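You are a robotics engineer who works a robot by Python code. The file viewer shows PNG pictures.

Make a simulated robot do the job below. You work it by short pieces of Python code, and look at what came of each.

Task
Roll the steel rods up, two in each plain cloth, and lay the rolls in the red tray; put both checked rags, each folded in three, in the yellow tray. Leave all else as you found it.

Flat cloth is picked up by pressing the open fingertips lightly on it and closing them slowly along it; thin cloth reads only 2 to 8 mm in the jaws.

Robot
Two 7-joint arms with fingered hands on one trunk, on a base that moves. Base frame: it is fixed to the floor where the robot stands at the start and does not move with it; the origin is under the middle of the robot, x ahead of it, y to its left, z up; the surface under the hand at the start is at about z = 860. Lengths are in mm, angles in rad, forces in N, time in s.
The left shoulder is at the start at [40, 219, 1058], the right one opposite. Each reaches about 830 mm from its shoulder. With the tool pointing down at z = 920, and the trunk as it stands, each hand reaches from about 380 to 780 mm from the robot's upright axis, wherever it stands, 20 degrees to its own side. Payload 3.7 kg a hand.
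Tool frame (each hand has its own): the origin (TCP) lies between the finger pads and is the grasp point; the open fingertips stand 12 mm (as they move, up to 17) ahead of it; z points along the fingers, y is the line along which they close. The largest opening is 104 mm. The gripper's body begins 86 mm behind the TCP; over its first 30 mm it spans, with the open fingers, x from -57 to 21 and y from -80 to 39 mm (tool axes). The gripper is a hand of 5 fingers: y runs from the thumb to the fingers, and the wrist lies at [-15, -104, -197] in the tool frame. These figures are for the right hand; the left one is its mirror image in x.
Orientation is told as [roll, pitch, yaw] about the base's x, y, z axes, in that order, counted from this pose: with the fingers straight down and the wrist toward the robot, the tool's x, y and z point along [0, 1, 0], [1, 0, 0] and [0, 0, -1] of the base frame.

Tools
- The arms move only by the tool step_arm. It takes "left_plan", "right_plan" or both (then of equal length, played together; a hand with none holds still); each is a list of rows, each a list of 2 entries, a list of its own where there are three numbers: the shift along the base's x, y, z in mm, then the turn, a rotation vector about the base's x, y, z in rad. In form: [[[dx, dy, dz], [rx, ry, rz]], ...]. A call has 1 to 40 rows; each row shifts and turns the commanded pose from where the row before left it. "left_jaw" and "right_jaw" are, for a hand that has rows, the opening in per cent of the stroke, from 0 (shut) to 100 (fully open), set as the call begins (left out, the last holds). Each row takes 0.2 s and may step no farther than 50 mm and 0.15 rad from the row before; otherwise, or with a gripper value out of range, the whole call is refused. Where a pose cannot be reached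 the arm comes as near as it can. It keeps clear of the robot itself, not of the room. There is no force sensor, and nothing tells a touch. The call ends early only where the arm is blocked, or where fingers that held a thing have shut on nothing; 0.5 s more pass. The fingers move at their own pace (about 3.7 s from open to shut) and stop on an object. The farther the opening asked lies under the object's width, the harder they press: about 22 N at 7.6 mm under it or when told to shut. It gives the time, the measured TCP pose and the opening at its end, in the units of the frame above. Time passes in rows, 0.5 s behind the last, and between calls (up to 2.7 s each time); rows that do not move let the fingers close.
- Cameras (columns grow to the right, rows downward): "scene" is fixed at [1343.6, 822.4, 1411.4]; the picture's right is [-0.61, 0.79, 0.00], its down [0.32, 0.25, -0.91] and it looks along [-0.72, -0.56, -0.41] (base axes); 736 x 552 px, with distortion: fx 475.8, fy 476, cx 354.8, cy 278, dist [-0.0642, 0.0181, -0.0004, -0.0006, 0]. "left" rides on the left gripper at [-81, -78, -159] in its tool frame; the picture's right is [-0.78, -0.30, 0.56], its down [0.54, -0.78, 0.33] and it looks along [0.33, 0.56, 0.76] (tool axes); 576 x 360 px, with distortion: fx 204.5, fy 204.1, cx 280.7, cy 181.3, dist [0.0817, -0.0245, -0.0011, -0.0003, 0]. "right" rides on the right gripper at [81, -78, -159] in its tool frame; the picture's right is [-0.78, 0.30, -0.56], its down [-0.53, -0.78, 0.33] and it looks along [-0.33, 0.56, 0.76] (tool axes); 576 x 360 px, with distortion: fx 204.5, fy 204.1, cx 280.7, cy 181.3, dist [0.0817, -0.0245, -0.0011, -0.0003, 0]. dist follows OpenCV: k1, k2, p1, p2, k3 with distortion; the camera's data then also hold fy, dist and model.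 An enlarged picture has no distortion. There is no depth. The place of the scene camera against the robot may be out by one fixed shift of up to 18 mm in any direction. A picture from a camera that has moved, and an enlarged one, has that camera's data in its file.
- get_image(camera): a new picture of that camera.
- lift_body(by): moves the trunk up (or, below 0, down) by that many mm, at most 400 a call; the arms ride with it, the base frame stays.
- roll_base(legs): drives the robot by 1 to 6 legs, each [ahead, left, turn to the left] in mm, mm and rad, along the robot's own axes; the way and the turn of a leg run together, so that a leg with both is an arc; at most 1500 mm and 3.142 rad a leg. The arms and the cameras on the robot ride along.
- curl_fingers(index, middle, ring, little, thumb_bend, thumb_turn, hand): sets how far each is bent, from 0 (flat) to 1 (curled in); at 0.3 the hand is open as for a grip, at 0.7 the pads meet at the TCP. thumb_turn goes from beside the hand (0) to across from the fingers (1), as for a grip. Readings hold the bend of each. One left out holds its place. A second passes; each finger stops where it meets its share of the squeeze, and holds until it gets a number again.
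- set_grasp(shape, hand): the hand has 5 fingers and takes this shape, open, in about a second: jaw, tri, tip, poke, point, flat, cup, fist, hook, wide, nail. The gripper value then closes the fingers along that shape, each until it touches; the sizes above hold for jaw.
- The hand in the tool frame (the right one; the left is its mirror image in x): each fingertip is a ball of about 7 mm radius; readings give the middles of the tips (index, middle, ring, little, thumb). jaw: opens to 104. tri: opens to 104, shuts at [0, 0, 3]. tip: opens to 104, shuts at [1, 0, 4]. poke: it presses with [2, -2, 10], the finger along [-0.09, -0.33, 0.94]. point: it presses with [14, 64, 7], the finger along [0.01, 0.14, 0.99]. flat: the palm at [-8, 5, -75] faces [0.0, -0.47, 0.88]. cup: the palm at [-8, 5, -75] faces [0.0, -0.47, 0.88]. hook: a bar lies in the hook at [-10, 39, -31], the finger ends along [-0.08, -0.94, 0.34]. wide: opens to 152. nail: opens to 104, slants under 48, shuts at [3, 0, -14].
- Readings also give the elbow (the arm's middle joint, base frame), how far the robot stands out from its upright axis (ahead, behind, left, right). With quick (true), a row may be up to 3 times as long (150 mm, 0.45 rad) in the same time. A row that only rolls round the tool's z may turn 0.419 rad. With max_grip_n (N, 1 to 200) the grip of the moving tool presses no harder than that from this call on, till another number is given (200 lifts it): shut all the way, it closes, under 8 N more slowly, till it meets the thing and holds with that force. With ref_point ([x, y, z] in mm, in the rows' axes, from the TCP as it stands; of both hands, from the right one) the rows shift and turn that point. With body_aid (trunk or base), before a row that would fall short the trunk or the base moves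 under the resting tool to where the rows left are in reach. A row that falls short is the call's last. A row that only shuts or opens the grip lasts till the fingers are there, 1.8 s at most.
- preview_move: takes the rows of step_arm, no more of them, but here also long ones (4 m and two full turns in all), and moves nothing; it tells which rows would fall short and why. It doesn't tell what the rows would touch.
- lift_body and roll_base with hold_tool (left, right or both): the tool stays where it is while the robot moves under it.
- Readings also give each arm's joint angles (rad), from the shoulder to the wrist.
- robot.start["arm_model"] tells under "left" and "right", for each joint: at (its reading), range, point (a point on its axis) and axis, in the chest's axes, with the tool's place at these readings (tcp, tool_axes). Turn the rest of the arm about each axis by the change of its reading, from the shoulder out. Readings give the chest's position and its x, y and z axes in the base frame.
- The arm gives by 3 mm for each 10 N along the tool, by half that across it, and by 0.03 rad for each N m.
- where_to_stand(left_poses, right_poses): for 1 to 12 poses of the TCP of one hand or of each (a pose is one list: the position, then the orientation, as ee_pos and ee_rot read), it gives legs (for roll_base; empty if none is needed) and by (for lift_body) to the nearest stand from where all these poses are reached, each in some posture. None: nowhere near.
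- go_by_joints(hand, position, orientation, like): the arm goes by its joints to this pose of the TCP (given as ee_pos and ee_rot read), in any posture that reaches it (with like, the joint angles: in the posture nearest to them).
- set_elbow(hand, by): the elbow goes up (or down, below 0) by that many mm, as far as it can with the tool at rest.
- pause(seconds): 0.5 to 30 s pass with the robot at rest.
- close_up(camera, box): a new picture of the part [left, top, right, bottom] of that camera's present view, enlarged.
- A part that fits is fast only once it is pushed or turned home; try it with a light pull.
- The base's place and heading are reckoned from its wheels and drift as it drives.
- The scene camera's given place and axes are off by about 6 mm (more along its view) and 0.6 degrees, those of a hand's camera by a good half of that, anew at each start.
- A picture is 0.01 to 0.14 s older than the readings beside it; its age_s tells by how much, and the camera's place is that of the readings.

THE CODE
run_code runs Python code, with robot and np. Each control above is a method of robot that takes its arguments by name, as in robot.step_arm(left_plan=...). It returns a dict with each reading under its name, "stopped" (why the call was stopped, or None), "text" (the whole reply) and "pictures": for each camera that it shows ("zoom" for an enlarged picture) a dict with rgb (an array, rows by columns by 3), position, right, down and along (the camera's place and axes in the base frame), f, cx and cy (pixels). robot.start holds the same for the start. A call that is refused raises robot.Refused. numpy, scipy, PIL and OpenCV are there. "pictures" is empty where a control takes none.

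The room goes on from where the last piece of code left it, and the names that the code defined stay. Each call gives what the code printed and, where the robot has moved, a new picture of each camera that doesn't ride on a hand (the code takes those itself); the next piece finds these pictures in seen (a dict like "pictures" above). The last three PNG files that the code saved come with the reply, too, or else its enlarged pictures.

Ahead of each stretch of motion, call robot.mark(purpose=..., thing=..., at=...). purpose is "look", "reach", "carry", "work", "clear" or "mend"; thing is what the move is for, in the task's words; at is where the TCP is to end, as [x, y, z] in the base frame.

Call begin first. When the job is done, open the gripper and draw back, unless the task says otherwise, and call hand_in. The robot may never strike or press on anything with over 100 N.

Request:
begin()

```text
The code runs in /workdir/runs/start0.
clock: 0.0
left_ee_pos: [370.6, 272.5, 1019.7]
left_ee_rot: [-0.007, 0.002, 0.009]
left_grip_width: 103.6
left_shape: jaw
left_bend: [0.3, 0.3, 0.3, 0.3, 0.3, 0.97]
left_fingertips: [[-5.7, 58.5, 3.0], [10.5, 59.4, 3.9], [27.5, 60.8, -0.3], [42.1, 57.1, -19.2], [0.1, -58.5, 1.5]]
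left_joint angles: [-0.072, 2.005, 0.548, 2.307, 1.676, -1.199, 0.986]
left_elbow: [67.1, 502.9, 1200.0]
right_ee_pos: [449.3, -128.5, 1024.2]
right_ee_rot: [0.004, -0.009, 0.0]
right_grip_width: 103.6
right_shape: jaw
right_bend: [0.3, 0.3, 0.3, 0.3, 0.3, 0.97]
right_fingertips: [[6.1, 58.1, 2.8], [-11.1, 58.9, 4.1], [-27.8, 58.9, -0.6], [-42.8, 56.6, -19.0], [0.1, -58.8, 1.6]]
right_joint angles: [2.166, 0.749, -1.691, 2.051, 1.457, -1.445, 1.312]
right_elbow: [245.1, -421.0, 1193.9]
trunk travel left (down, up): [-296.0, 176.0]
robot x, y, heading: [0.3, -2.7, -0.001]
stands out: [520.0, 400.0, 580.0, 480.0]
chest position: [0.7, 0.5, 1057.8]
chest axes: [[1.0, 0.0, -0.0007], [0.0, 1.0, -0.0007], [0.0007, 0.0007, 1.0]]
at 0 s; pictures: scene
```

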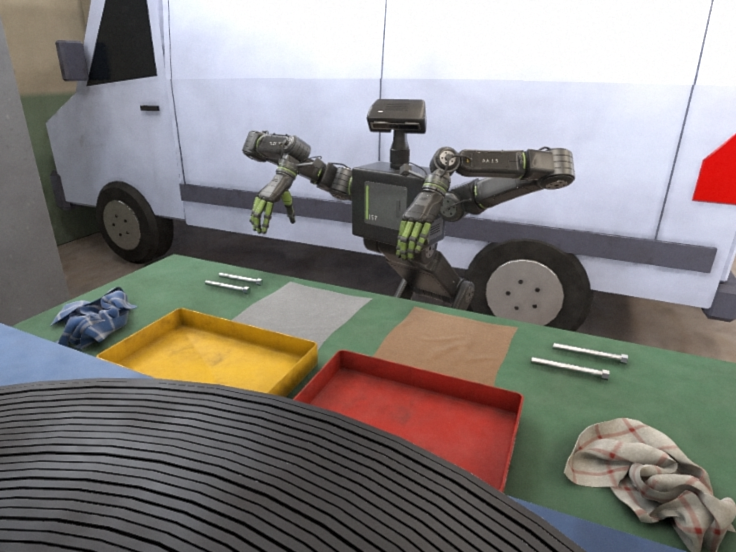

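```python
from PIL import Image
import cv2, json
print(robot.start.keys())
print(robot.start['arm_model'])
def save(p,name,scale=1):
    im=Image.fromarray(p['rgb'])
    if scale!=1: im=im.resize((int(im.width*scale),int(im.height*scale)),Image.LANCZOS)
    im.save(name)
L=robot.get_image(camera='left'); R=robot.get_image(camera='right')
print(L['text'])
pl=L['pictures']['left']; pr=R['pictures']['right']
print({k:v for k,v in pl.items() if k!='rgb'})
save(pl,'l.png',2); save(pr,'r.png',2)
S=robot.get_image(camera='scene')['pictures']['scene']
print({k:v for k,v in S.items() if k!='rgb'})
save(S,'s.png',2)
```

```text
dict_keys(['stopped', 'text', 'clock', 'left_ee_pos', 'left_ee_rot', 'left_grip_width', 'left_shape', 'left_bend', 'left_fingertips', 'left_joint angles', 'left_elbow', 'right_ee_pos', 'right_ee_rot', 'right_grip_width', 'right_shape', 'right_bend', 'right_fingertips', 'right_joint angles', 'right_elbow', 'trunk travel left (down, up)', 'robot x, y, heading', 'stands out', 'chest position', 'chest axes', 'pictures', 'arm_model'])
{'left': {'at': [-0.07173, 2.00503, 0.54838, 2.3075, 1.67621, -1.19834, 0.98698], 'range': [[-1.15192, 2.96706], [-0.40143, 2.56563], [-2.56563, 2.56563], [0.03491, 2.51327], [-2.86234, 2.86234], [-2.00713, 2.00713], [-3.00197, 3.00197]], 'point': [[39.3, 149.9, 0.7], [39.3, 218.4, 0.8], [42.1, 304.7, 40.8], [66.5, 501.7, 142.3], [138.3, 439.9, 156.1], [264.8, 286.2, 160.5], [297.9, 286.2, 116.6]], 'axis': [[0.0, -1.0, -0.0007], [0.9975, 0.0, -0.071], [-0.0299, -0.9069, -0.4203], [0.465, 0.3596, -0.809], [-0.6354, 0.7719, -0.0221], [-0.662, -0.5592, -0.4991], [-0.6015, -0.0008, 0.7988]], 'slides': [False, False, False, False, False, False, False], 'tcp': [369.3, 271.0, -36.7], 'tool_axes': [[-0.0081, 1.0, -0.0051], [1.0, 0.0081, -0.0004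], [-0.0003, -0.0051, -1.0]]}, 'right': {'at': [2.16508, 0.7491, -1.69053, 2.05041, 1.4577, -1.44566, 1.31336], 'range': [[-1.15192, 2.96706], [-0.40143, 2.56563], [-2.56563, 2.56563], [0.03491, 2.51327], [-2.86234, 2.86234], [-2.00713, 2.00713], [-3.00197, 3.00197]], 'point': [[39.3, -151.3, 0.5], [39.3, -219.8, 0.5], [97.0, -284.7, 39.5], [244.2, -421.4, 136.1], [286.6, -336.9, 151.6], [341.7, -145.9, 163.5], [375.2, -145.7, 119.9]], 'axis': [[0.0, -1.0, -0.0007], [0.5605, 0.0005, -0.8282], [0.6065, -0.6812, 0.41], [-0.4891, 0.0869, 0.8679], [0.2763, 0.9592, 0.0597], [0.7668, -0.2575, 0.588], [0.6094, 0.0039, -0.7929]], 'slides': [False, False, False, False, False, False, False], 'tcp': [448.0, -130.0, -32.7], 'tool_axes': [[0.0, 1.0, 0.0049], [1.0, 0.0, 0.0095], [0.0095, 0.0049, -0.9999]]}}
taken
{'position': array([ 293.8,  191.9, 1179.2]), 'right': array([-0.2905, -0.7813, -0.5524]), 'down': array([-0.7818,  0.5267, -0.3338]), 'along': array([ 0.5518,  0.3349, -0.7638]), 'f': 204.5, 'cx': 280.7, 'cy': 181.3, 'fy': 204.1, 'dist': array([ 0.0817, -0.0245, -0.0011, -0.0003,  0.    ]), 'model': 'radial', 'age_s': 0.097}
{'position': array([1343.6,  822.4, 1411.4]), 'right': array([-0.6123,  0.7906,  0.    ]), 'down': array([ 0.321 ,  0.2486, -0.9139]), 'along': array([-0.7225, -0.5596, -0.406 ]), 'f': 475.8, 'cx': 354.8, 'cy': 278.0, 'fy': 476.0, 'dist': array([-0.0642,  0.0181, -0.0004, -0.0006,  0.    ]), 'model': 'radial', 'age_s': 0.087}
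at 0 s; pictures: l.png, r.png, s.png
```

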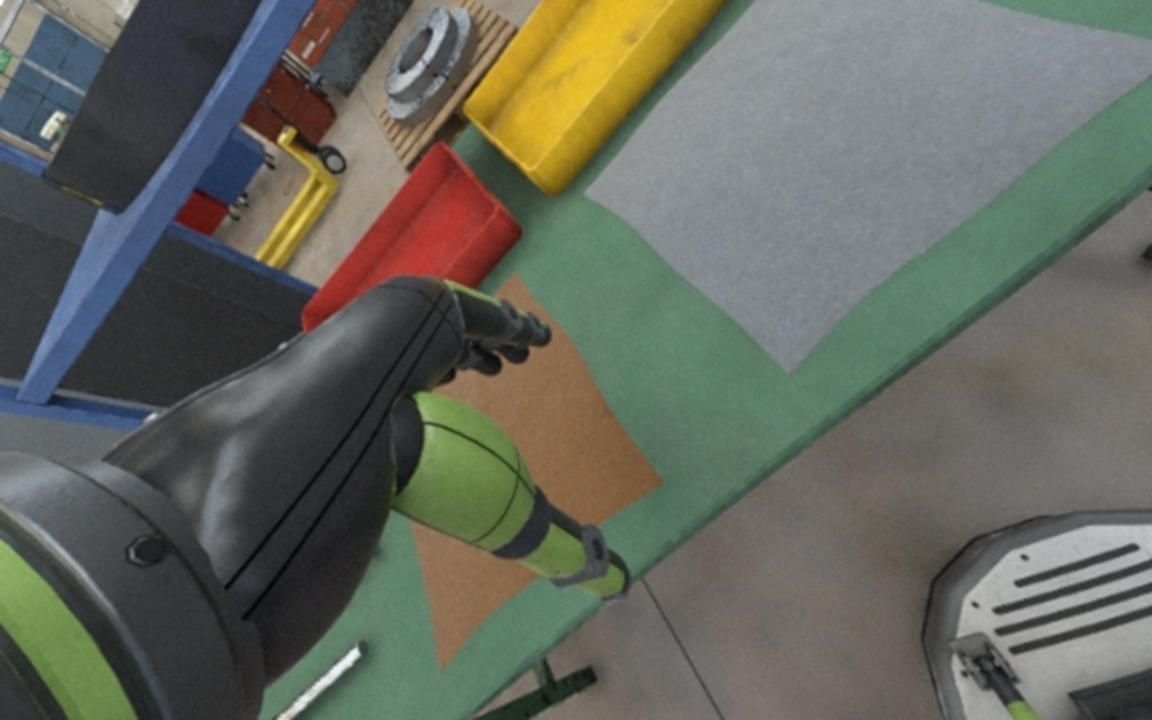

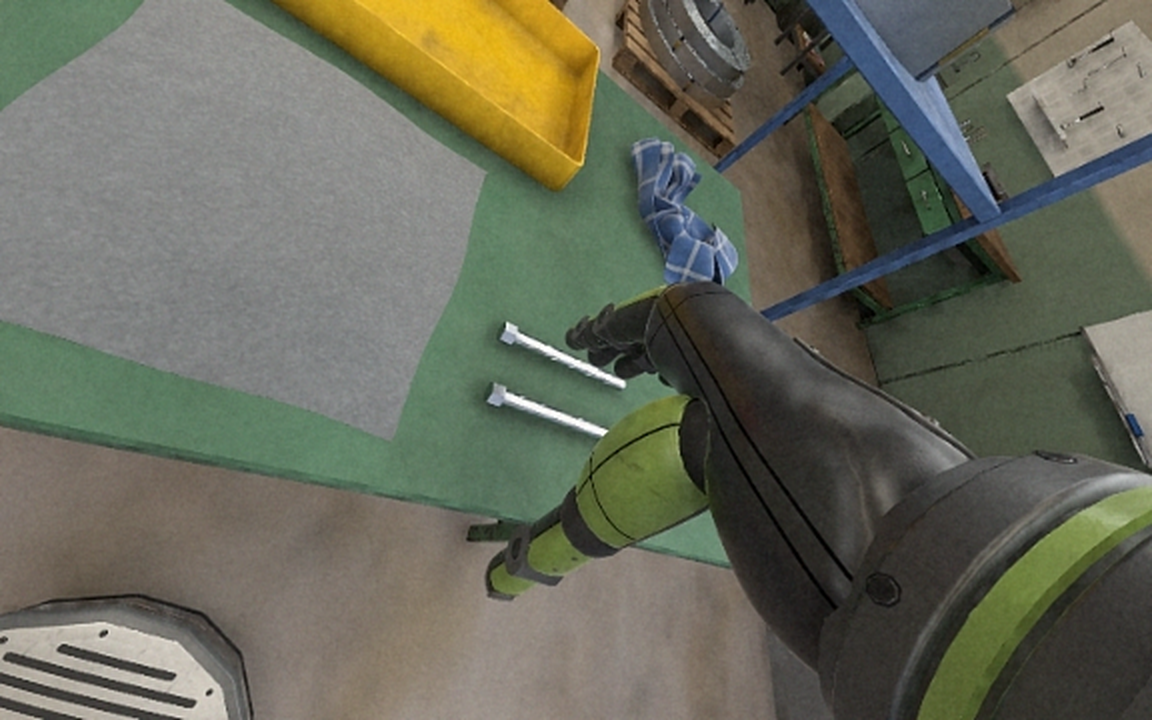

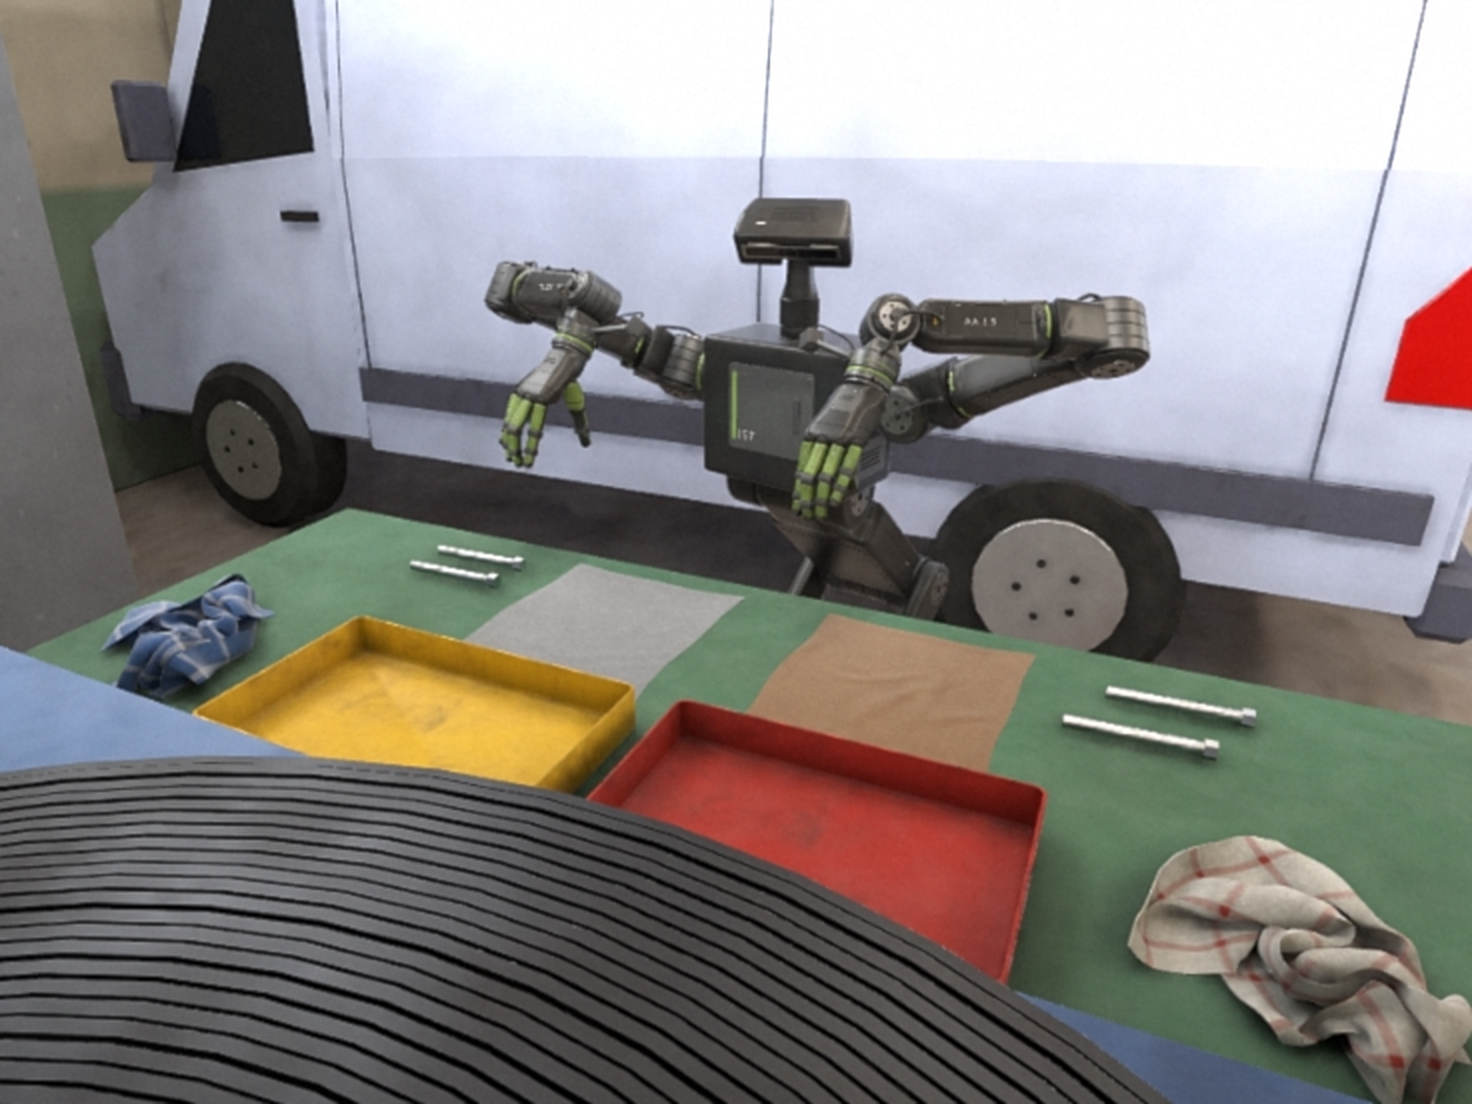

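```python
from scipy.spatial.transform import Rotation as Rot
from PIL import ImageDraw
def Kd(p):
    K=np.array([[p['f'],0,p['cx']],[0,p.get('fy',p['f']),p['cy']],[0,0,1.]])
    d=np.array(p.get('dist',np.zeros(5)),float)
    return K,d
def Rc(p):
    M=np.array([p['right'],p['down'],p['along']],float)
    U,_,Vt=np.linalg.svd(M); return U@Vt
def proj(p,P):
    P=np.asarray(P,float).reshape(-1,3)
    K,d=Kd(p); C=(P-p['position'])@Rc(p).T
    x=C[:,0]/C[:,2]; y=C[:,1]/C[:,2]; r2=x*x+y*y
    k=1+d[0]*r2+d[1]*r2**2+d[4]*r2**3
    xd=x*k+2*d[2]*x*y+d[3]*(r2+2*x*x); yd=y*k+d[2]*(r2+2*y*y)+2*d[3]*x*y
    uv=np.c_[K[0,0]*xd+K[0,2],K[1,1]*yd+K[1,2]]
    uv[(C[:,2]<=0)|(r2>3.2)]=-1e4
    return uv
def ray(p,u,v):
    K,d=Kd(p)
    n=cv2.undistortPointsIter(np.array([[[u,v]]],float),K,d,None,None,(3,100,1e-9))[0,0]
    r=Rc(p).T@np.array([n[0],n[1],1.]); return r/np.linalg.norm(r)
def hit(p,u,v,z=860):
    r=ray(p,u,v); t=(z-p['position'][2])/r[2]; return p['position']+t*r
def tri(obs):
    A=np.zeros((3,3));b=np.zeros(3)
    for p,u,v in obs:
        r=ray(p,u,v);M=np.eye(3)-np.outer(r,r);A+=M;b+=M@p['position']
    X=np.linalg.solve(A,b)
    return X,[np.linalg.norm(np.cross(X-p['position'],ray(p,u,v))) for p,u,v in obs]
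def ortho(p,x0,x1,y0,y1,z=860,s=1.0,grid=50,name=None):
    # up = +x, left = +y
    xs=x1-np.arange(int((x1-x0)*s))/s; ys=y1-np.arange(int((y1-y0)*s))/s
    X,Y=np.meshgrid(xs,ys,indexing='ij')
    uv=proj(p,np.c_[X.ravel(),Y.ravel(),np.full(X.size,z)]).astype(np.float32)
    im=cv2.remap(p['rgb'],uv[:,0].reshape(X.shape),uv[:,1].reshape(X.shape),cv2.INTER_CUBIC)
    im=Image.fromarray(im)
    if grid:
        d=ImageDraw.Draw(im,'RGBA')
        for x in range(int(np.ceil(x0/grid)*grid),int(x1)+1,grid):
            d.line([(0,(x1-x)*s),(im.width,(x1-x)*s)],fill=(255,255,255,60)); d.text((2,(x1-x)*s),str(x),fill=(255,255,0,255))
        for y in range(int(np.ceil(y0/grid)*grid),int(y1)+1,grid):
            d.line([((y1-y)*s,0),((y1-y)*s,im.height)],fill=(255,255,255,60)); d.text(((y1-y)*s+2,2),str(y),fill=(255,255,0,255))
    if name: im.save(name)
    return im
S0,pl0,pr0=S,pl,pr
ortho(S,250,1100,-850,950,s=0.85,name='s.png');ortho(pl,250,1100,-850,950,s=0.85,name='l.png');ortho(pr,250,1100,-850,950,s=0.85,name='r.png')
```

```text
at 0 s; pictures: s.png, l.png, r.png
```

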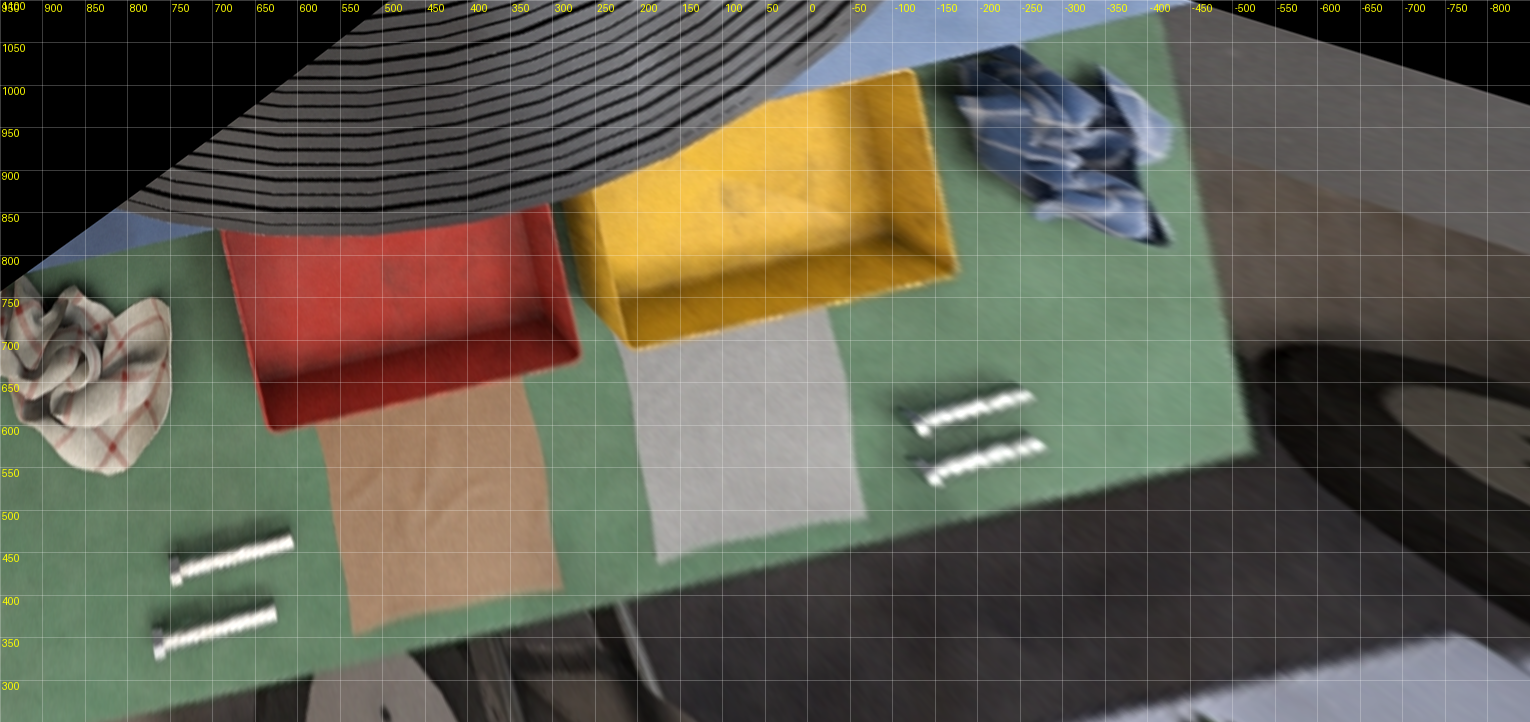

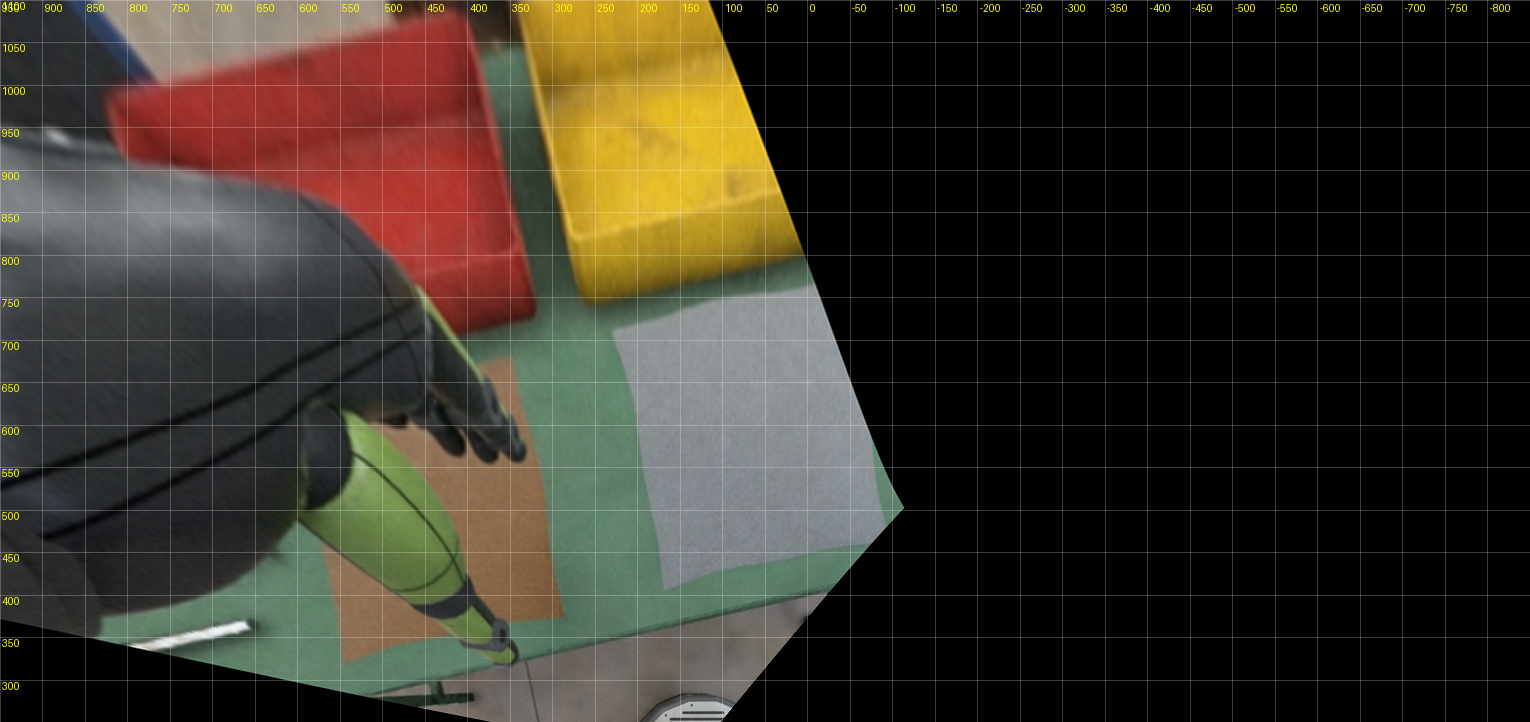

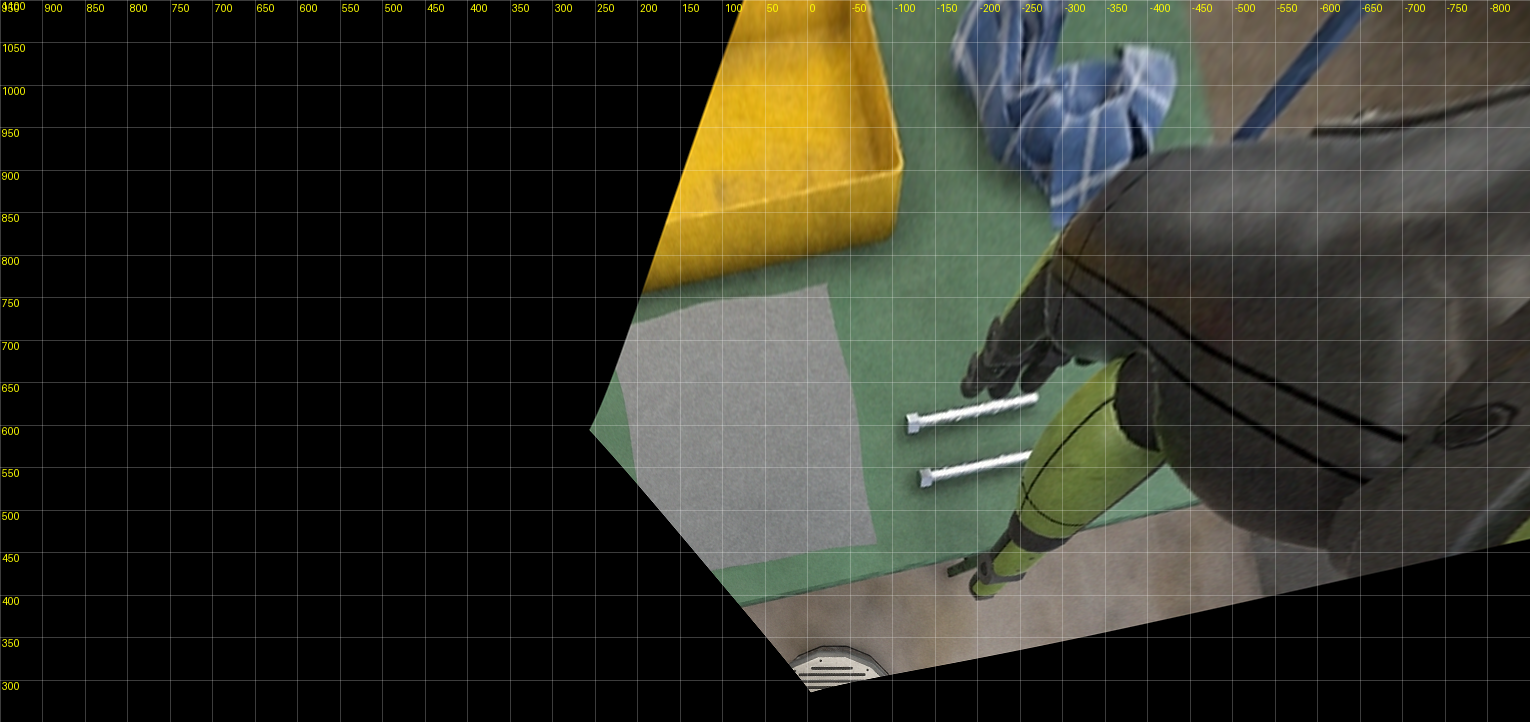

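```python
# corner pixels (from 2x pictures)
def h(u,v): return (u/2-0.25,v/2-0.25)
print('grey near-left',tri([(pl0,*h(789,373)),(S0,*h(744,597))]))
print('grey near-right',tri([(pr0,*h(391,441)),(S0,*h(582,564))]))
print('brown near-right',tri([(pl0,*h(662,484)),(S0,*h(829,614))]))
print('brown near-left',tri([(pl0,*h(442,670)),(S0,*h(1035,656))]))
z1=robot.close_up(camera='scene',box=[540,390,736,552])['pictures']['zoom']
z2=robot.close_up(camera='scene',box=[30,260,170,365])['pictures']['zoom']
z3=robot.close_up(camera='scene',box=[515,320,645,400])['pictures']['zoom']
print(z1['rgb'].shape,{k:v for k,v in z1.items() if k!='rgb'})
```

```text
grey near-left (array([413.03583688, 164.15113432, 845.06060234]), [np.float64(4.268400090852016), np.float64(4.268400090851991)])
grey near-right (array([467.62188713, -85.52471489, 844.08883642]), [np.float64(3.396339750683578), np.float64(3.3963397506836217)])
brown near-right (array([382.73861436, 283.93709498, 847.01310034]), [np.float64(9.345301336556966), np.float64(9.345301336556993)])
brown near-left (array([325.24118612, 535.76077469, 853.44895091]), [np.float64(11.925356552776837), np.float64(11.925356552776964)])
(550, 736, 3) {'position': array([1343.6,  822.4, 1411.4]), 'right': array([-0.6123,  0.7906,  0.    ]), 'down': array([ 0.321 ,  0.2486, -0.9139]), 'along': array([-0.7225, -0.5596, -0.406 ]), 'f': 1497.2, 'cx': -532.6, 'cy': -357.5, 'age_s': 0.087}
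at 0 s; pictures: 005_zoom.png, 006_zoom.png, 007_zoom.png
```

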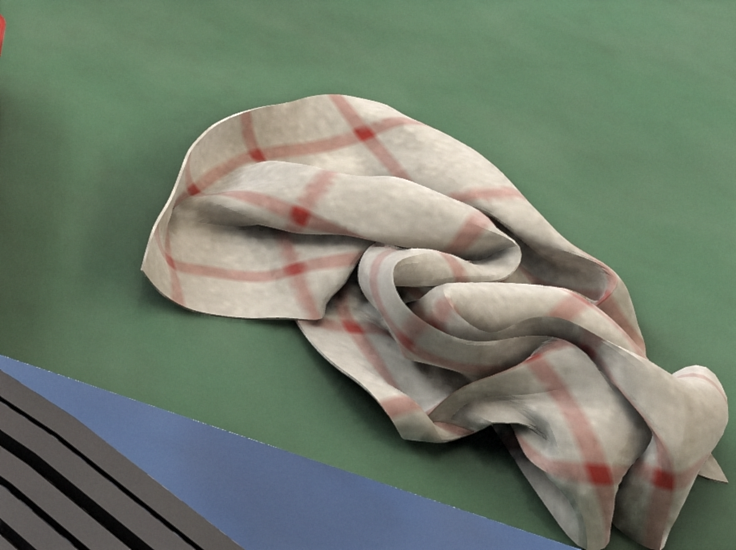

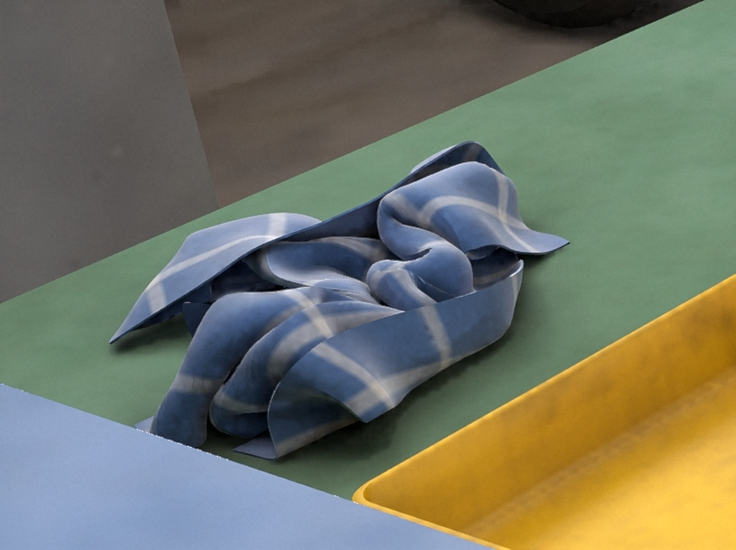

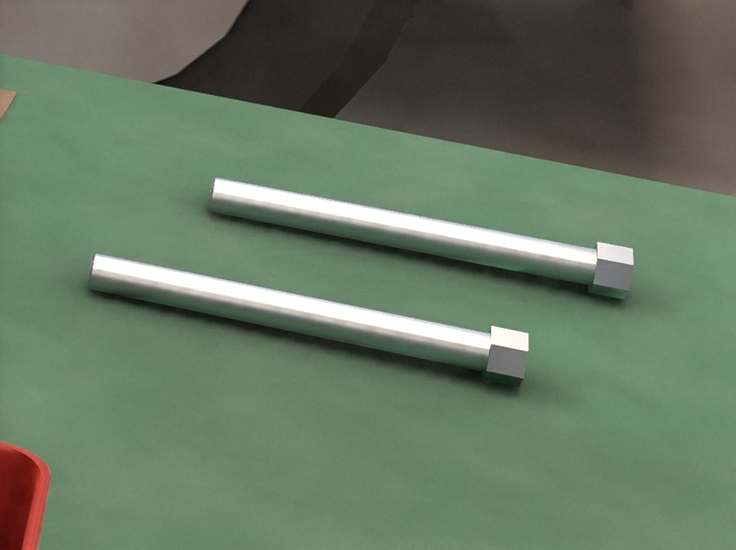

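```python
def zoom(cam,u,v,w):
    W,H=(736,552) if cam=='scene' else (576,360)
    hh=w*H/W
    l=min(max(u-w/2,0),W-w); t=min(max(v-hh/2,0),H-hh)
    return robot.close_up(camera=cam,box=[int(l),int(t),int(l+w),int(t+hh)])['pictures']['zoom']
TH=0.209
def T2B(u,v,z=None):
    c,s=np.cos(TH),np.sin(TH)
    return np.array([c*u-s*v,s*u+c*v]+([] if z is None else [z]))
def B2T(P):
    c,s=np.cos(TH),np.sin(TH); P=np.asarray(P,float)
    return np.array([c*P[0]+s*P[1],-s*P[0]+c*P[1]]+list(P[2:]))
def orthoT(p,u0,u1,v0,v1,z=860,s=1.0,grid=50,name=None):
    xs=u1-np.arange(int((u1-u0)*s))/s; ys=v1-np.arange(int((v1-v0)*s))/s
    U,V=np.meshgrid(xs,ys,indexing='ij'); c,sn=np.cos(TH),np.sin(TH)
    uv=proj(p,np.c_[(c*U-sn*V).ravel(),(sn*U+c*V).ravel(),np.full(U.size,z)]).astype(np.float32)
    im=Image.fromarray(cv2.remap(p['rgb'],uv[:,0].reshape(U.shape),uv[:,1].reshape(U.shape),cv2.INTER_CUBIC))
    if grid:
        d=ImageDraw.Draw(im,'RGBA')
        for x in range(int(np.ceil(u0/grid)*grid),int(u1)+1,grid):
            d.line([(0,(u1-x)*s),(im.width,(u1-x)*s)],fill=(255,255,255,50)); d.text((2,(u1-x)*s),str(x),fill=(255,255,0,255))
        for y in range(int(np.ceil(v0/grid)*grid),int(v1)+1,grid):
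            d.line([((v1-y)*s,0),((v1-y)*s,im.height)],fill=(255,255,255,50)); d.text(((v1-y)*s+2,2),str(y),fill=(255,255,0,255))
    if name: im.save(name)
    return im
za=zoom('scene',250,280,130)
zb=zoom('right',265,185,130)
zc=zoom('scene',320,190,260)
```

```text
at 0 s; pictures: 008_zoom.png, 009_zoom.png, 010_zoom.png
```

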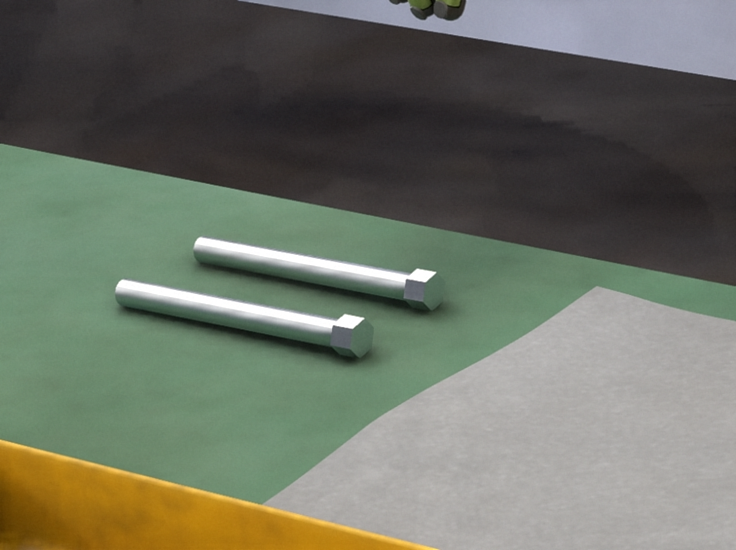

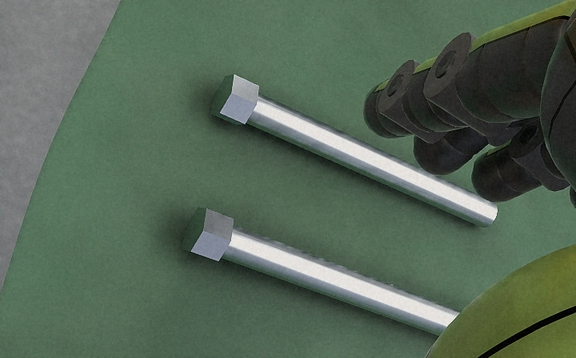

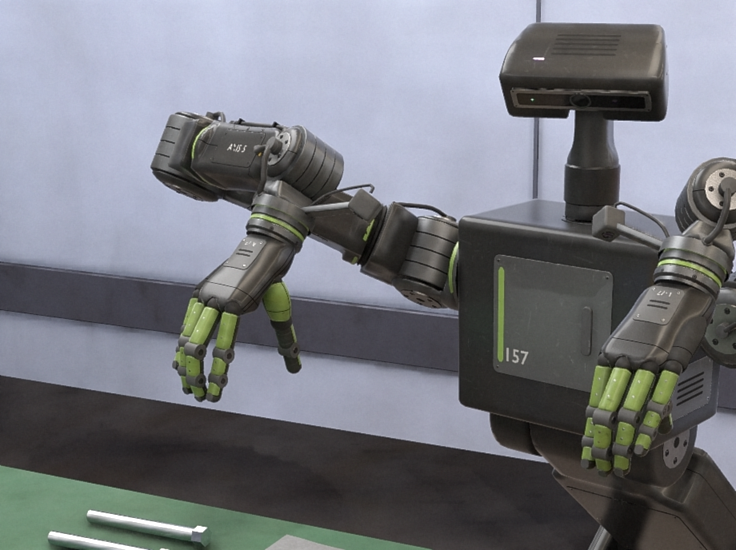

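```python
zd=zoom('scene',440,325,180)
ze=zoom('left',300,210,288)
zf=zoom('right',240,130,320)
```

```text
at 0 s; pictures: 011_zoom.png, 012_zoom.png, 013_zoom.png
```

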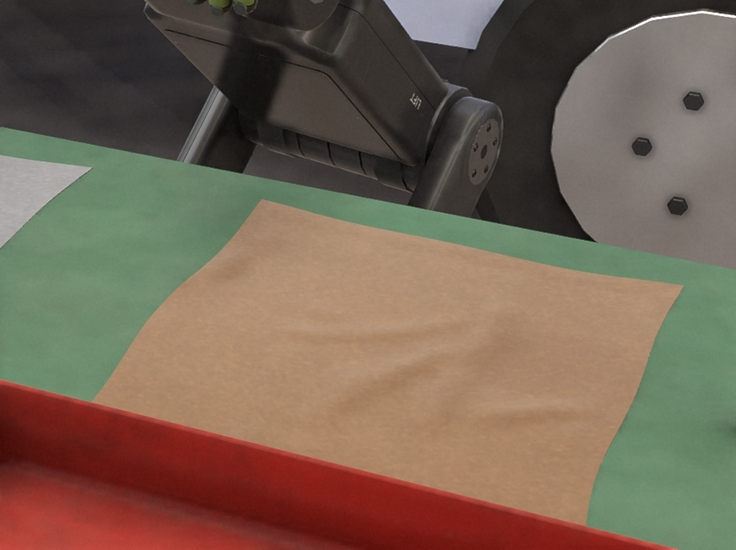

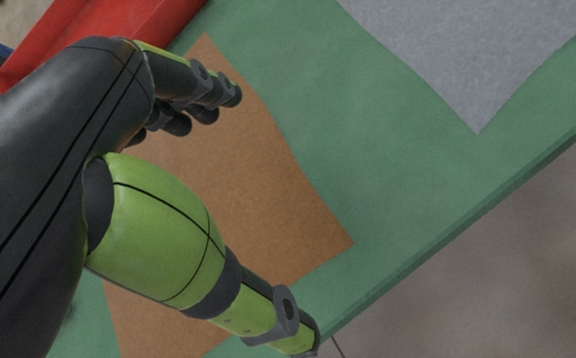

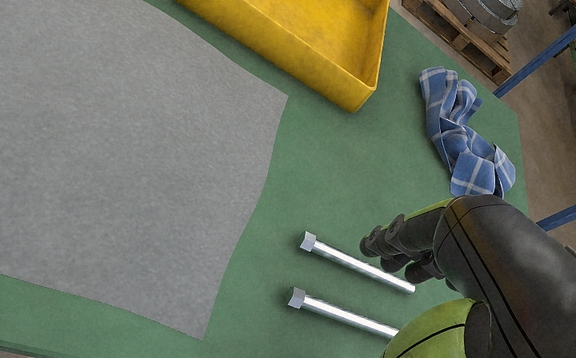

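```python
from scipy.optimize import least_squares
R0=np.array([[0,1,0],[1,0,0],[0,0,-1.]]).T
def Rtool(rpy): return Rot.from_euler('xyz',rpy).as_matrix()@R0
st=robot.start
def tips(st,h): return np.array(st[h+'_ee_pos'])+np.array(st[h+'_fingertips'])@Rtool(st[h+'_ee_rot']).T
def adj(p,c):
    q=dict(p); Rr=Rot.from_rotvec(c[3:6]).as_matrix()
    q['position']=p['position']+c[:3]
    for k in('right','down','along'): q[k]=Rr@p[k]
    return q
z3_=z3
# points: (height above table or None, [(cam,pic,u,v,sigma)])
pts={
'gNR':(1,[('s',za,597,287,2),('r',zf,204.5,340,1)]),
'gNL':(1,[('s',zd,92,167,2),('l',ze,478.5,135,1)]),
'bNR':(1,[('s',zd,262,199,2),('l',ze,354.5,243,1)]),
'bNL':(1,[('s',zd,683,286,2),('l',pl0,*h(442,670),1)]),
'rodRtip':(6.5,[('s',za,119,294,3),('r',zb,493,214,3)]),
'rodLtip':(6.5,[('s',z3,213,195,3),('l',pl0,*h(362,650),1)]),
'headA':(None,[('s',za,346,314,2),('r',zb,259,85,2)]),
'yelNR':(None,[('s',S0,*h(358,617),1),('r',pr0,*h(583,165),1)]),
'yelNL':(None,[('s',S0,*h(634,685),1),('l',pl0,*h(528,170),1)]),
'redNR':(None,[('s',S0,*h(679,701),1),('l',pl0,*h(500,208),1.5)]),
'stain':(3,[('s',S0,*h(435,716),2),('l',pl0,*h(632,36),1.5),('r',pr0,*h(432,42),1.5)]),
}
tr,tl=tips(st,'right'),tips(st,'left')
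fix=[(tr[4],zc,293,365),(tr[0],zc,213,394),(tr[1],zc,199,393),(tl[1],zc,603,465),(tl[2],zc,621,467),(tl[3],zc,641,443)]
for P,p,u,v in fix: print(proj(p,P).round(),u,v)
names=list(pts)
X0=np.array([tri([(o[1],o[2],o[3]) for o in pts[n][1]])[0] for n in names])
def res(x):
    c={'s':x[0:6],'l':x[6:12],'r':x[12:18]}; zt=x[18]; X=x[19:].reshape(-1,3)
    r=[c['s'][:3]/11,c['s'][3:]/0.008,c['l'][:3]/3.5,c['l'][3:]/0.006,c['r'][:3]/3.5,c['r'][3:]/0.006,[(zt-860)/8]]
    for n,P in zip(names,X):
        hh,ob=pts[n]
        if hh is not None: r.append([(P[2]-zt-hh)/1.0])
        for cam,p,u,v,sg in ob: r.append((proj(adj(p,c[cam]),P)[0]-[u,v])/sg)
    for P,p,u,v in fix: r.append((proj(adj(p,c['s']),P)[0]-[u,v])/5)
    return np.concatenate(r)
x0=np.r_[np.zeros(18),860,X0.ravel()]
sol=least_squares(res,x0); x=sol.x
np.set_printoptions(precision=3,suppress=True,linewidth=150)
print(x[:6],x[6:12],x[12:18],x[18],sol.cost)
print(np.sqrt(np.diag(np.linalg.inv(sol.jac.T@sol.jac)))[:19])
for n,P in zip(names,x[19:].reshape(-1,3)): print(n,P.round(1),B2T(P).round(1))
print(res(x).round(1))
CS=x[:6].copy(); CL=x[6:12].copy(); CR=x[12:18].copy()
```

```text
[[305. 346.]] 293 365
[[226. 374.]] 213 394
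[[213. 372.]] 199 393
[[624. 448.]] 603 465
[[641. 448.]] 621 467
[[660. 429.]] 641 443
[-0.039 14.419  8.419 -0.006  0.009 -0.002] [ 0.949  1.346 -3.051  0.002  0.005 -0.002] [-1.24   0.81  -3.524 -0.002  0.005 -0.   ] 862.1117136453176 9.324380666058682
[7.712 5.957 5.975 0.003 0.005 0.004 2.899 2.398 2.344 0.005 0.005 0.005 2.778 2.716 2.685 0.005 0.005 0.005 2.315]
gNR [457.1 -82.7 863.1] [ 430.  -175.7  863.1]
gNL [400.5 171.  863. ] [427.3  84.2 863. ]
bNR [372.5 285.8 863.1] [423.7 202.3 863.1]
bNL [318.6 541.  862.9] [423.9 463.2 862.9]
rodRtip [ 620.1 -260.9  868.2] [ 552.5 -383.9  868.2]
rodLtip [361.9 638.3 868.5] [486.4 549.4 868.5]
headA [ 589.6 -121.3  884.7] [ 551.6 -241.   884.7]
yelNR [ 808.4 -101.2  911.6] [ 769.8 -266.7  911.6]
yelNL [725.8 263.5 914.5] [764.7 107.2 914.5]
redNR [715.5 313.9 909.9] [765.1 158.6 909.9]
stain [852.8  92.8 866. ] [853.5 -86.1 866. ]
[-0.   1.3  0.8 -0.7  1.2 -0.3  0.3  0.4 -0.9  0.3  0.9 -0.3 -0.4  0.2 -1.  -0.3  0.8 -0.1  0.3 -0.   0.  -0.   0.  -0.  -0.1 -0.  -0.2 -0.  -0.
  0.   0.   0.   0.  -0.  -0.2 -0.3  0.1 -0.5  0.2 -0.4  0.3 -0.3  0.4 -0.3 -0.1  0.4 -0.4  0.4 -0.4 -0.5 -0.3 -0.5  0.1 -0.  -0.  -0.   0.   0.2
  0.1  0.1 -0.2  0.   0.   0.  -0.   0.9 -0.2  1.6  0.4  1.1  0.2  0.8 -0.   0.2  0.1 -0.   0.4 -0.2  0.5  0.5  0.2  0.2 -0.1  1.3]
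at 0 s; pictures: none, as the robot has not moved
```

```python
ZT=861.
def sc(p): return adj(p,CS)
orthoT(sc(S0),350,1120,-680,1000,z=ZT,s=0.9,name='s.png')
for nm,p,u,v,z in [('r far tip',zb,493,214,867),('r far head',zb,222,95,870),('r near head',zb,194,231,870),('r near shank',zb,445,321,867)]:
    print(nm,B2T(hit(adj(p,CR),u,v,z)).round(1), B2T(hit(p,u,v,z)).round(1))
for nm,p,u,v,z in [('r far tip',za,119,294,867),('r far head',za,363,338,870),('r near tip',za,198,250,867),('r near head',za,433,292,870),
   ('l near tip',z3,213,195,867),('l near head',z3,631,272,870),('l far tip',z3,93,272,867),('l far head',z3,526,358,870)]:
    print(nm,B2T(hit(sc(p),u,v,z)).round(1))
# shank diameter
print(np.linalg.norm(hit(zb,380,145,867)-zb['position'])*np.arccos(ray(zb,383,148)@ray(zb,371,174)))
print(np.linalg.norm(hit(z3,400,225,867)-z3['position'])*np.arccos(ray(z3,403,212)@ray(z3,397,246)))
# shelf edge
def plane(p,a,b):
    n=np.cross(ray(p,*a),ray(p,*b)); n/=np.linalg.norm(n); return n,n@p['position']
n1,d1=plane(sc(S0),h(0,646),h(1400,1103))
for uv in [(812,0),(985,218)]:
    r=ray(pr0,*h(*uv)); t=(d1-n1@pr0['position'])/(n1@r); print('shelf',B2T(pr0['position']+t*r).round())
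for uv in [(262,0),(112,212)]:
    r=ray(pl0,*h(*uv)); t=(d1-n1@pl0['position'])/(n1@r); print('shelf',B2T(pl0['position']+t*r).round())
```

```text
r far tip [ 552.4 -384.1  867. ] [ 558.1 -388.6  867. ]
r far head [ 549.6 -232.2  870. ] [ 555.2 -234.5  870. ]
r near head [ 487.5 -233.8  870. ] [ 492.1 -236.1  870. ]
r near shank [ 489.6 -360.1  867. ] [ 494.3 -364.   867. ]
r far tip [ 551.4 -385.8  867. ]
r far head [ 545.7 -236.3  870. ]
r near tip [ 488.5 -388.   867. ]
r near head [ 484.9 -238.6  870. ]
l near tip [485.  549.1 867. ]
l near head [480.3 699.2 870. ]
l far tip [565.7 511.8 867. ]
l far head [561.2 661.6 870. ]
13.522347549017415
13.340196200318823
shelf [1177. -517. 1085.]
shelf [ 1191. -1178.  1087.]
shelf [1195.  205. 1117.]
shelf [1198.  601. 1127.]
at 0 s; pictures: s.png
```

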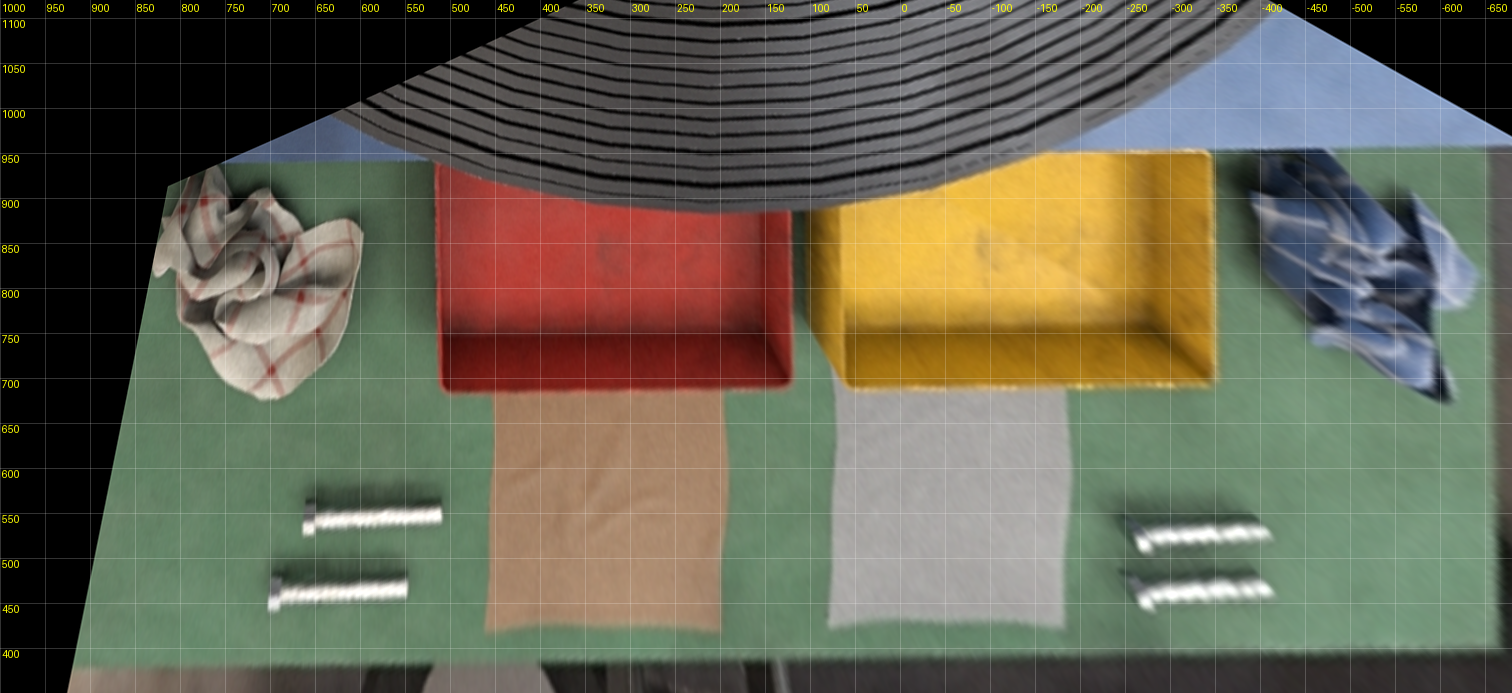

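```python
from scipy.spatial.transform import Slerp
from scipy.interpolate import PchipInterpolator
rodsB={'Rfar':T2B(549.5,-302),'Rnear':T2B(487.5,-304),'Lnear':T2B(482.5,632),'Lfar':T2B(563.2,595)}
TH=0.219
for k,v in rodsB.items(): print(k,v.round(1),B2T(v).round(1))
last=dict(robot.start)
def upd(r):
    global last
    for k,v in r.items():
        if k not in('pictures','text'): last[k]=v
    return r
def meas(hd): return np.array(last[hd+'_ee_pos'],float),Rtool(last[hd+'_ee_rot'])
cmd={hd:meas(hd) for hd in('left','right')}
def resync(hd=None):
    for k in([hd] if hd else ['left','right']): cmd[k]=meas(k)
def RT(yaw=0,pitch=0,roll=0):
    return (Rot.from_euler('z',TH+yaw)*Rot.from_euler('y',pitch)*Rot.from_euler('x',roll)).as_matrix()@R0
def W(u,v,z,yaw=0,pitch=0,roll=0): return (T2B(u,v,z),RT(yaw,pitch,roll))
def dense(p0,wps,smooth=True):
    pts=[p0]+list(wps)
    P=np.array([p[0] for p in pts]); Rs=Rot.from_matrix(np.array([p[1] for p in pts]))
    d=np.maximum(np.linalg.norm(np.diff(P,axis=0),axis=1),np.array([(Rs[i+1]*Rs[i].inv()).magnitude()*330 for i in range(len(pts)-1)]))+1e-6
    s=np.r_[0,np.cumsum(d)]
    fP=PchipInterpolator(s,P) if (smooth and len(pts)>2) else (lambda t:np.array([np.interp(t,s,P[:,i]) for i in range(3)]).T)
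    return s[-1],fP,Slerp(s,Rs)
def ease(n,on=True):
    if not on or n<4: return np.linspace(0,1,n+1)
    w=np.ones(n); w[0]=0.55; w[-1]=0.4
    if n>5: w[-2]=0.75
    return np.r_[0,np.cumsum(w)]/w.sum()
def torows(P,Rs): return [[(P[i+1]-P[i]).tolist(),(Rs[i+1]*Rs[i].inv()).as_rotvec().tolist()] for i in range(len(P)-1)]
def plan(left=None,right=None,step=38,n=None,smooth=True,eas=True):
    D={hd:dense(cmd[hd],w,smooth) for hd,w in(('left',left),('right',right)) if w}
    N=n or max(1,int(np.ceil(max(d[0] for d in D.values())/step)))
    while True:
        t=ease(N,eas); out={}; ok=True
        for hd,(Ls,fP,fR) in D.items():
            tt=np.clip(t*Ls,0,Ls); rows=torows(fP(tt),fR(tt)); out[hd]=rows
            m=max(np.linalg.norm(r[0]) for r in rows); a=max(np.linalg.norm(r[1]) for r in rows)
            if m>49 or a>0.147 or (n is None and m>step*1.25): ok=False
        if ok: return out
        N+=1
def applyrows(hd,rows):
    p,R=cmd[hd]
    for d,r in rows: p=p+np.array(d); R=Rot.from_rotvec(r).as_matrix()@R
    cmd[hd]=(p,R)
def tipsT(hd):
    p,R=meas(hd); return np.array([B2T(q) for q in p+np.array(last[hd+'_fingertips'])@R.T])
def angs(R):
    return Rot.from_matrix(Rot.from_euler('z',-TH).as_matrix()@R@R0.T).as_euler('ZYX')
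def show(hd):
    p,R=meas(hd)
    print(hd,'T',B2T(p).round(1),'ypr',angs(R).round(3),'err',(B2T(p)-B2T(cmd[hd][0])).round(1),'w',last[hd+'_grip_width'],'q',np.round(last[hd+'_joint angles'],2),'t',last['clock'])
def run(rows,lj=None,rj=None,hold=0,pre=0,quiet=False,**kw):
    rows={hd:[[[0,0,0],[0,0,0]]]*pre+r+[[[0,0,0],[0,0,0]]]*hold for hd,r in rows.items()}
    n=len(next(iter(rows.values())))
    for i in range(0,n,40):
        a={hd+'_plan':r[i:i+40] for hd,r in rows.items()}
        if i==0:
            if lj is not None: a['left_jaw']=lj
            if rj is not None: a['right_jaw']=rj
        r=upd(robot.step_arm(**a,**kw))
        for hd in rows: applyrows(hd,rows[hd][i:i+40])
        if r['stopped']:
            print('STOPPED',r['stopped']); print(r['text'][:1500])
            for hd in rows: show(hd); resync(hd)
            return r
    if not quiet:
        for hd in rows: show(hd)
    return r
def go(left=None,right=None,step=38,n=None,smooth=True,eas=True,**kw):
    return run(plan(left,right,step,n,smooth,eas),**kw)
def prev(left=None,right=None,step=45):
    rows=plan(left,right,step)
    n=len(next(iter(rows.values())))
    if n>40:
        rows={}
        for hd,w in(('left',left),('right',right)):
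            if w:
                pts=[cmd[hd]]+list(w); rows[hd]=torows(np.array([p[0] for p in pts]),Rot.from_matrix(np.array([p[1] for p in pts])))
    r=robot.preview_move(**{hd+'_plan':v for hd,v in rows.items()}); print(r['text'][:1200]); return r
def mark(purpose,thing,w): robot.mark(purpose=purpose,thing=thing,at=[float(x) for x in (w[0] if isinstance(w,tuple) else w)])
def pic(cam):
    p=robot.get_image(camera=cam)['pictures'][cam]
    return sc(p) if cam=='scene' else p
r=prev(right=[W(546,-307,930,0.01),W(546,-307,875,0.01),W(546,-307,930,0.01),W(512,-40,930),W(512,-40,876)])
print(r.keys())
```

```text
Rfar [ 600.2 -181.4] [ 546.5 -307.5]
Rnear [ 540.  -196.2] [ 484.4 -308.9]
Lnear [340.9 718.4] [488.8 627.1]
Lfar [427.5 698.9] [569.1 589.3]
every row is in reach
right fingertips at the last pose, as now bent (base frame): [[563.0, 90.0, 874.0], [568.0, 73.0, 873.0], [571.0, 57.0, 877.0], [573.0, 42.0, 896.0], [450.0, 59.0, 875.0]]
dict_keys(['stopped', 'text', 'every row is in reach', 'right fingertips at the last pose, as now bent (base frame)', 'pictures'])
at 0 s; pictures: scene
```

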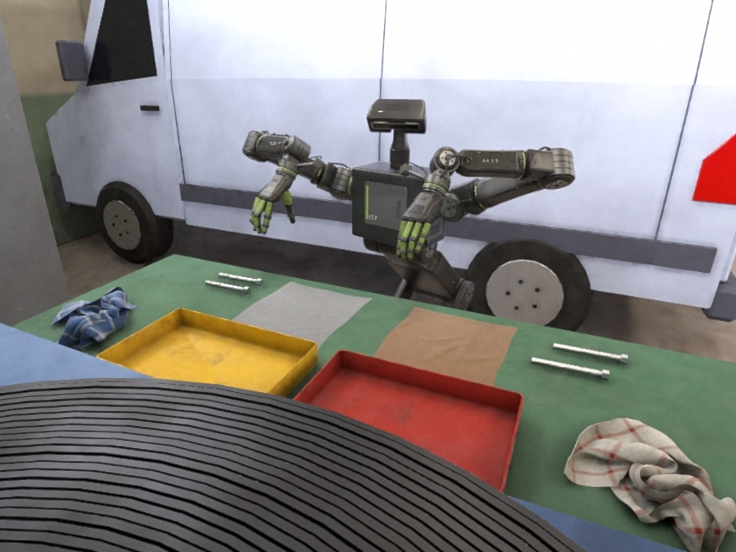

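```python
w=W(546.5,-305,905,0.01)
mark('reach','steel rod',W(546.5,-305,874))
upd(robot.set_grasp(shape='tri',hand='right'))
r=go(right=[W(520,-290,960,-0.05),w],step=22,rj=32)
print(tipsT('right').round(1)); print(last['right_fingertips'],last['right_bend'])
p=pic('right'); save(p,'r.png',2)
zr=zoom('right',270,230,220)
```

```text
right T [ 546.  -305.5  906.3] ypr [0.01  0.005 0.002] err [-0.5 -0.5  1.3] w 34.1 q [ 1.82  0.73 -1.79  1.56  1.36 -1.    0.7 ] t 4.0
[[ 570.4 -297.2  902.2]
 [ 568.7 -314.9  902. ]
 [ 539.2 -330.   961.6]
 [ 538.6 -341.5  967.8]
 [ 520.7 -305.4  902.9]]
[[8.1, 24.5, 4.0], [-9.6, 22.7, 4.2], [-24.3, -7.3, -55.3], [-35.8, -8.0, -61.5], [0.4, -25.2, 3.5]] [0.57, 0.58, 0.95, 0.96, 0.57, 1.0]
at 4 s; pictures: scene, r.png
```

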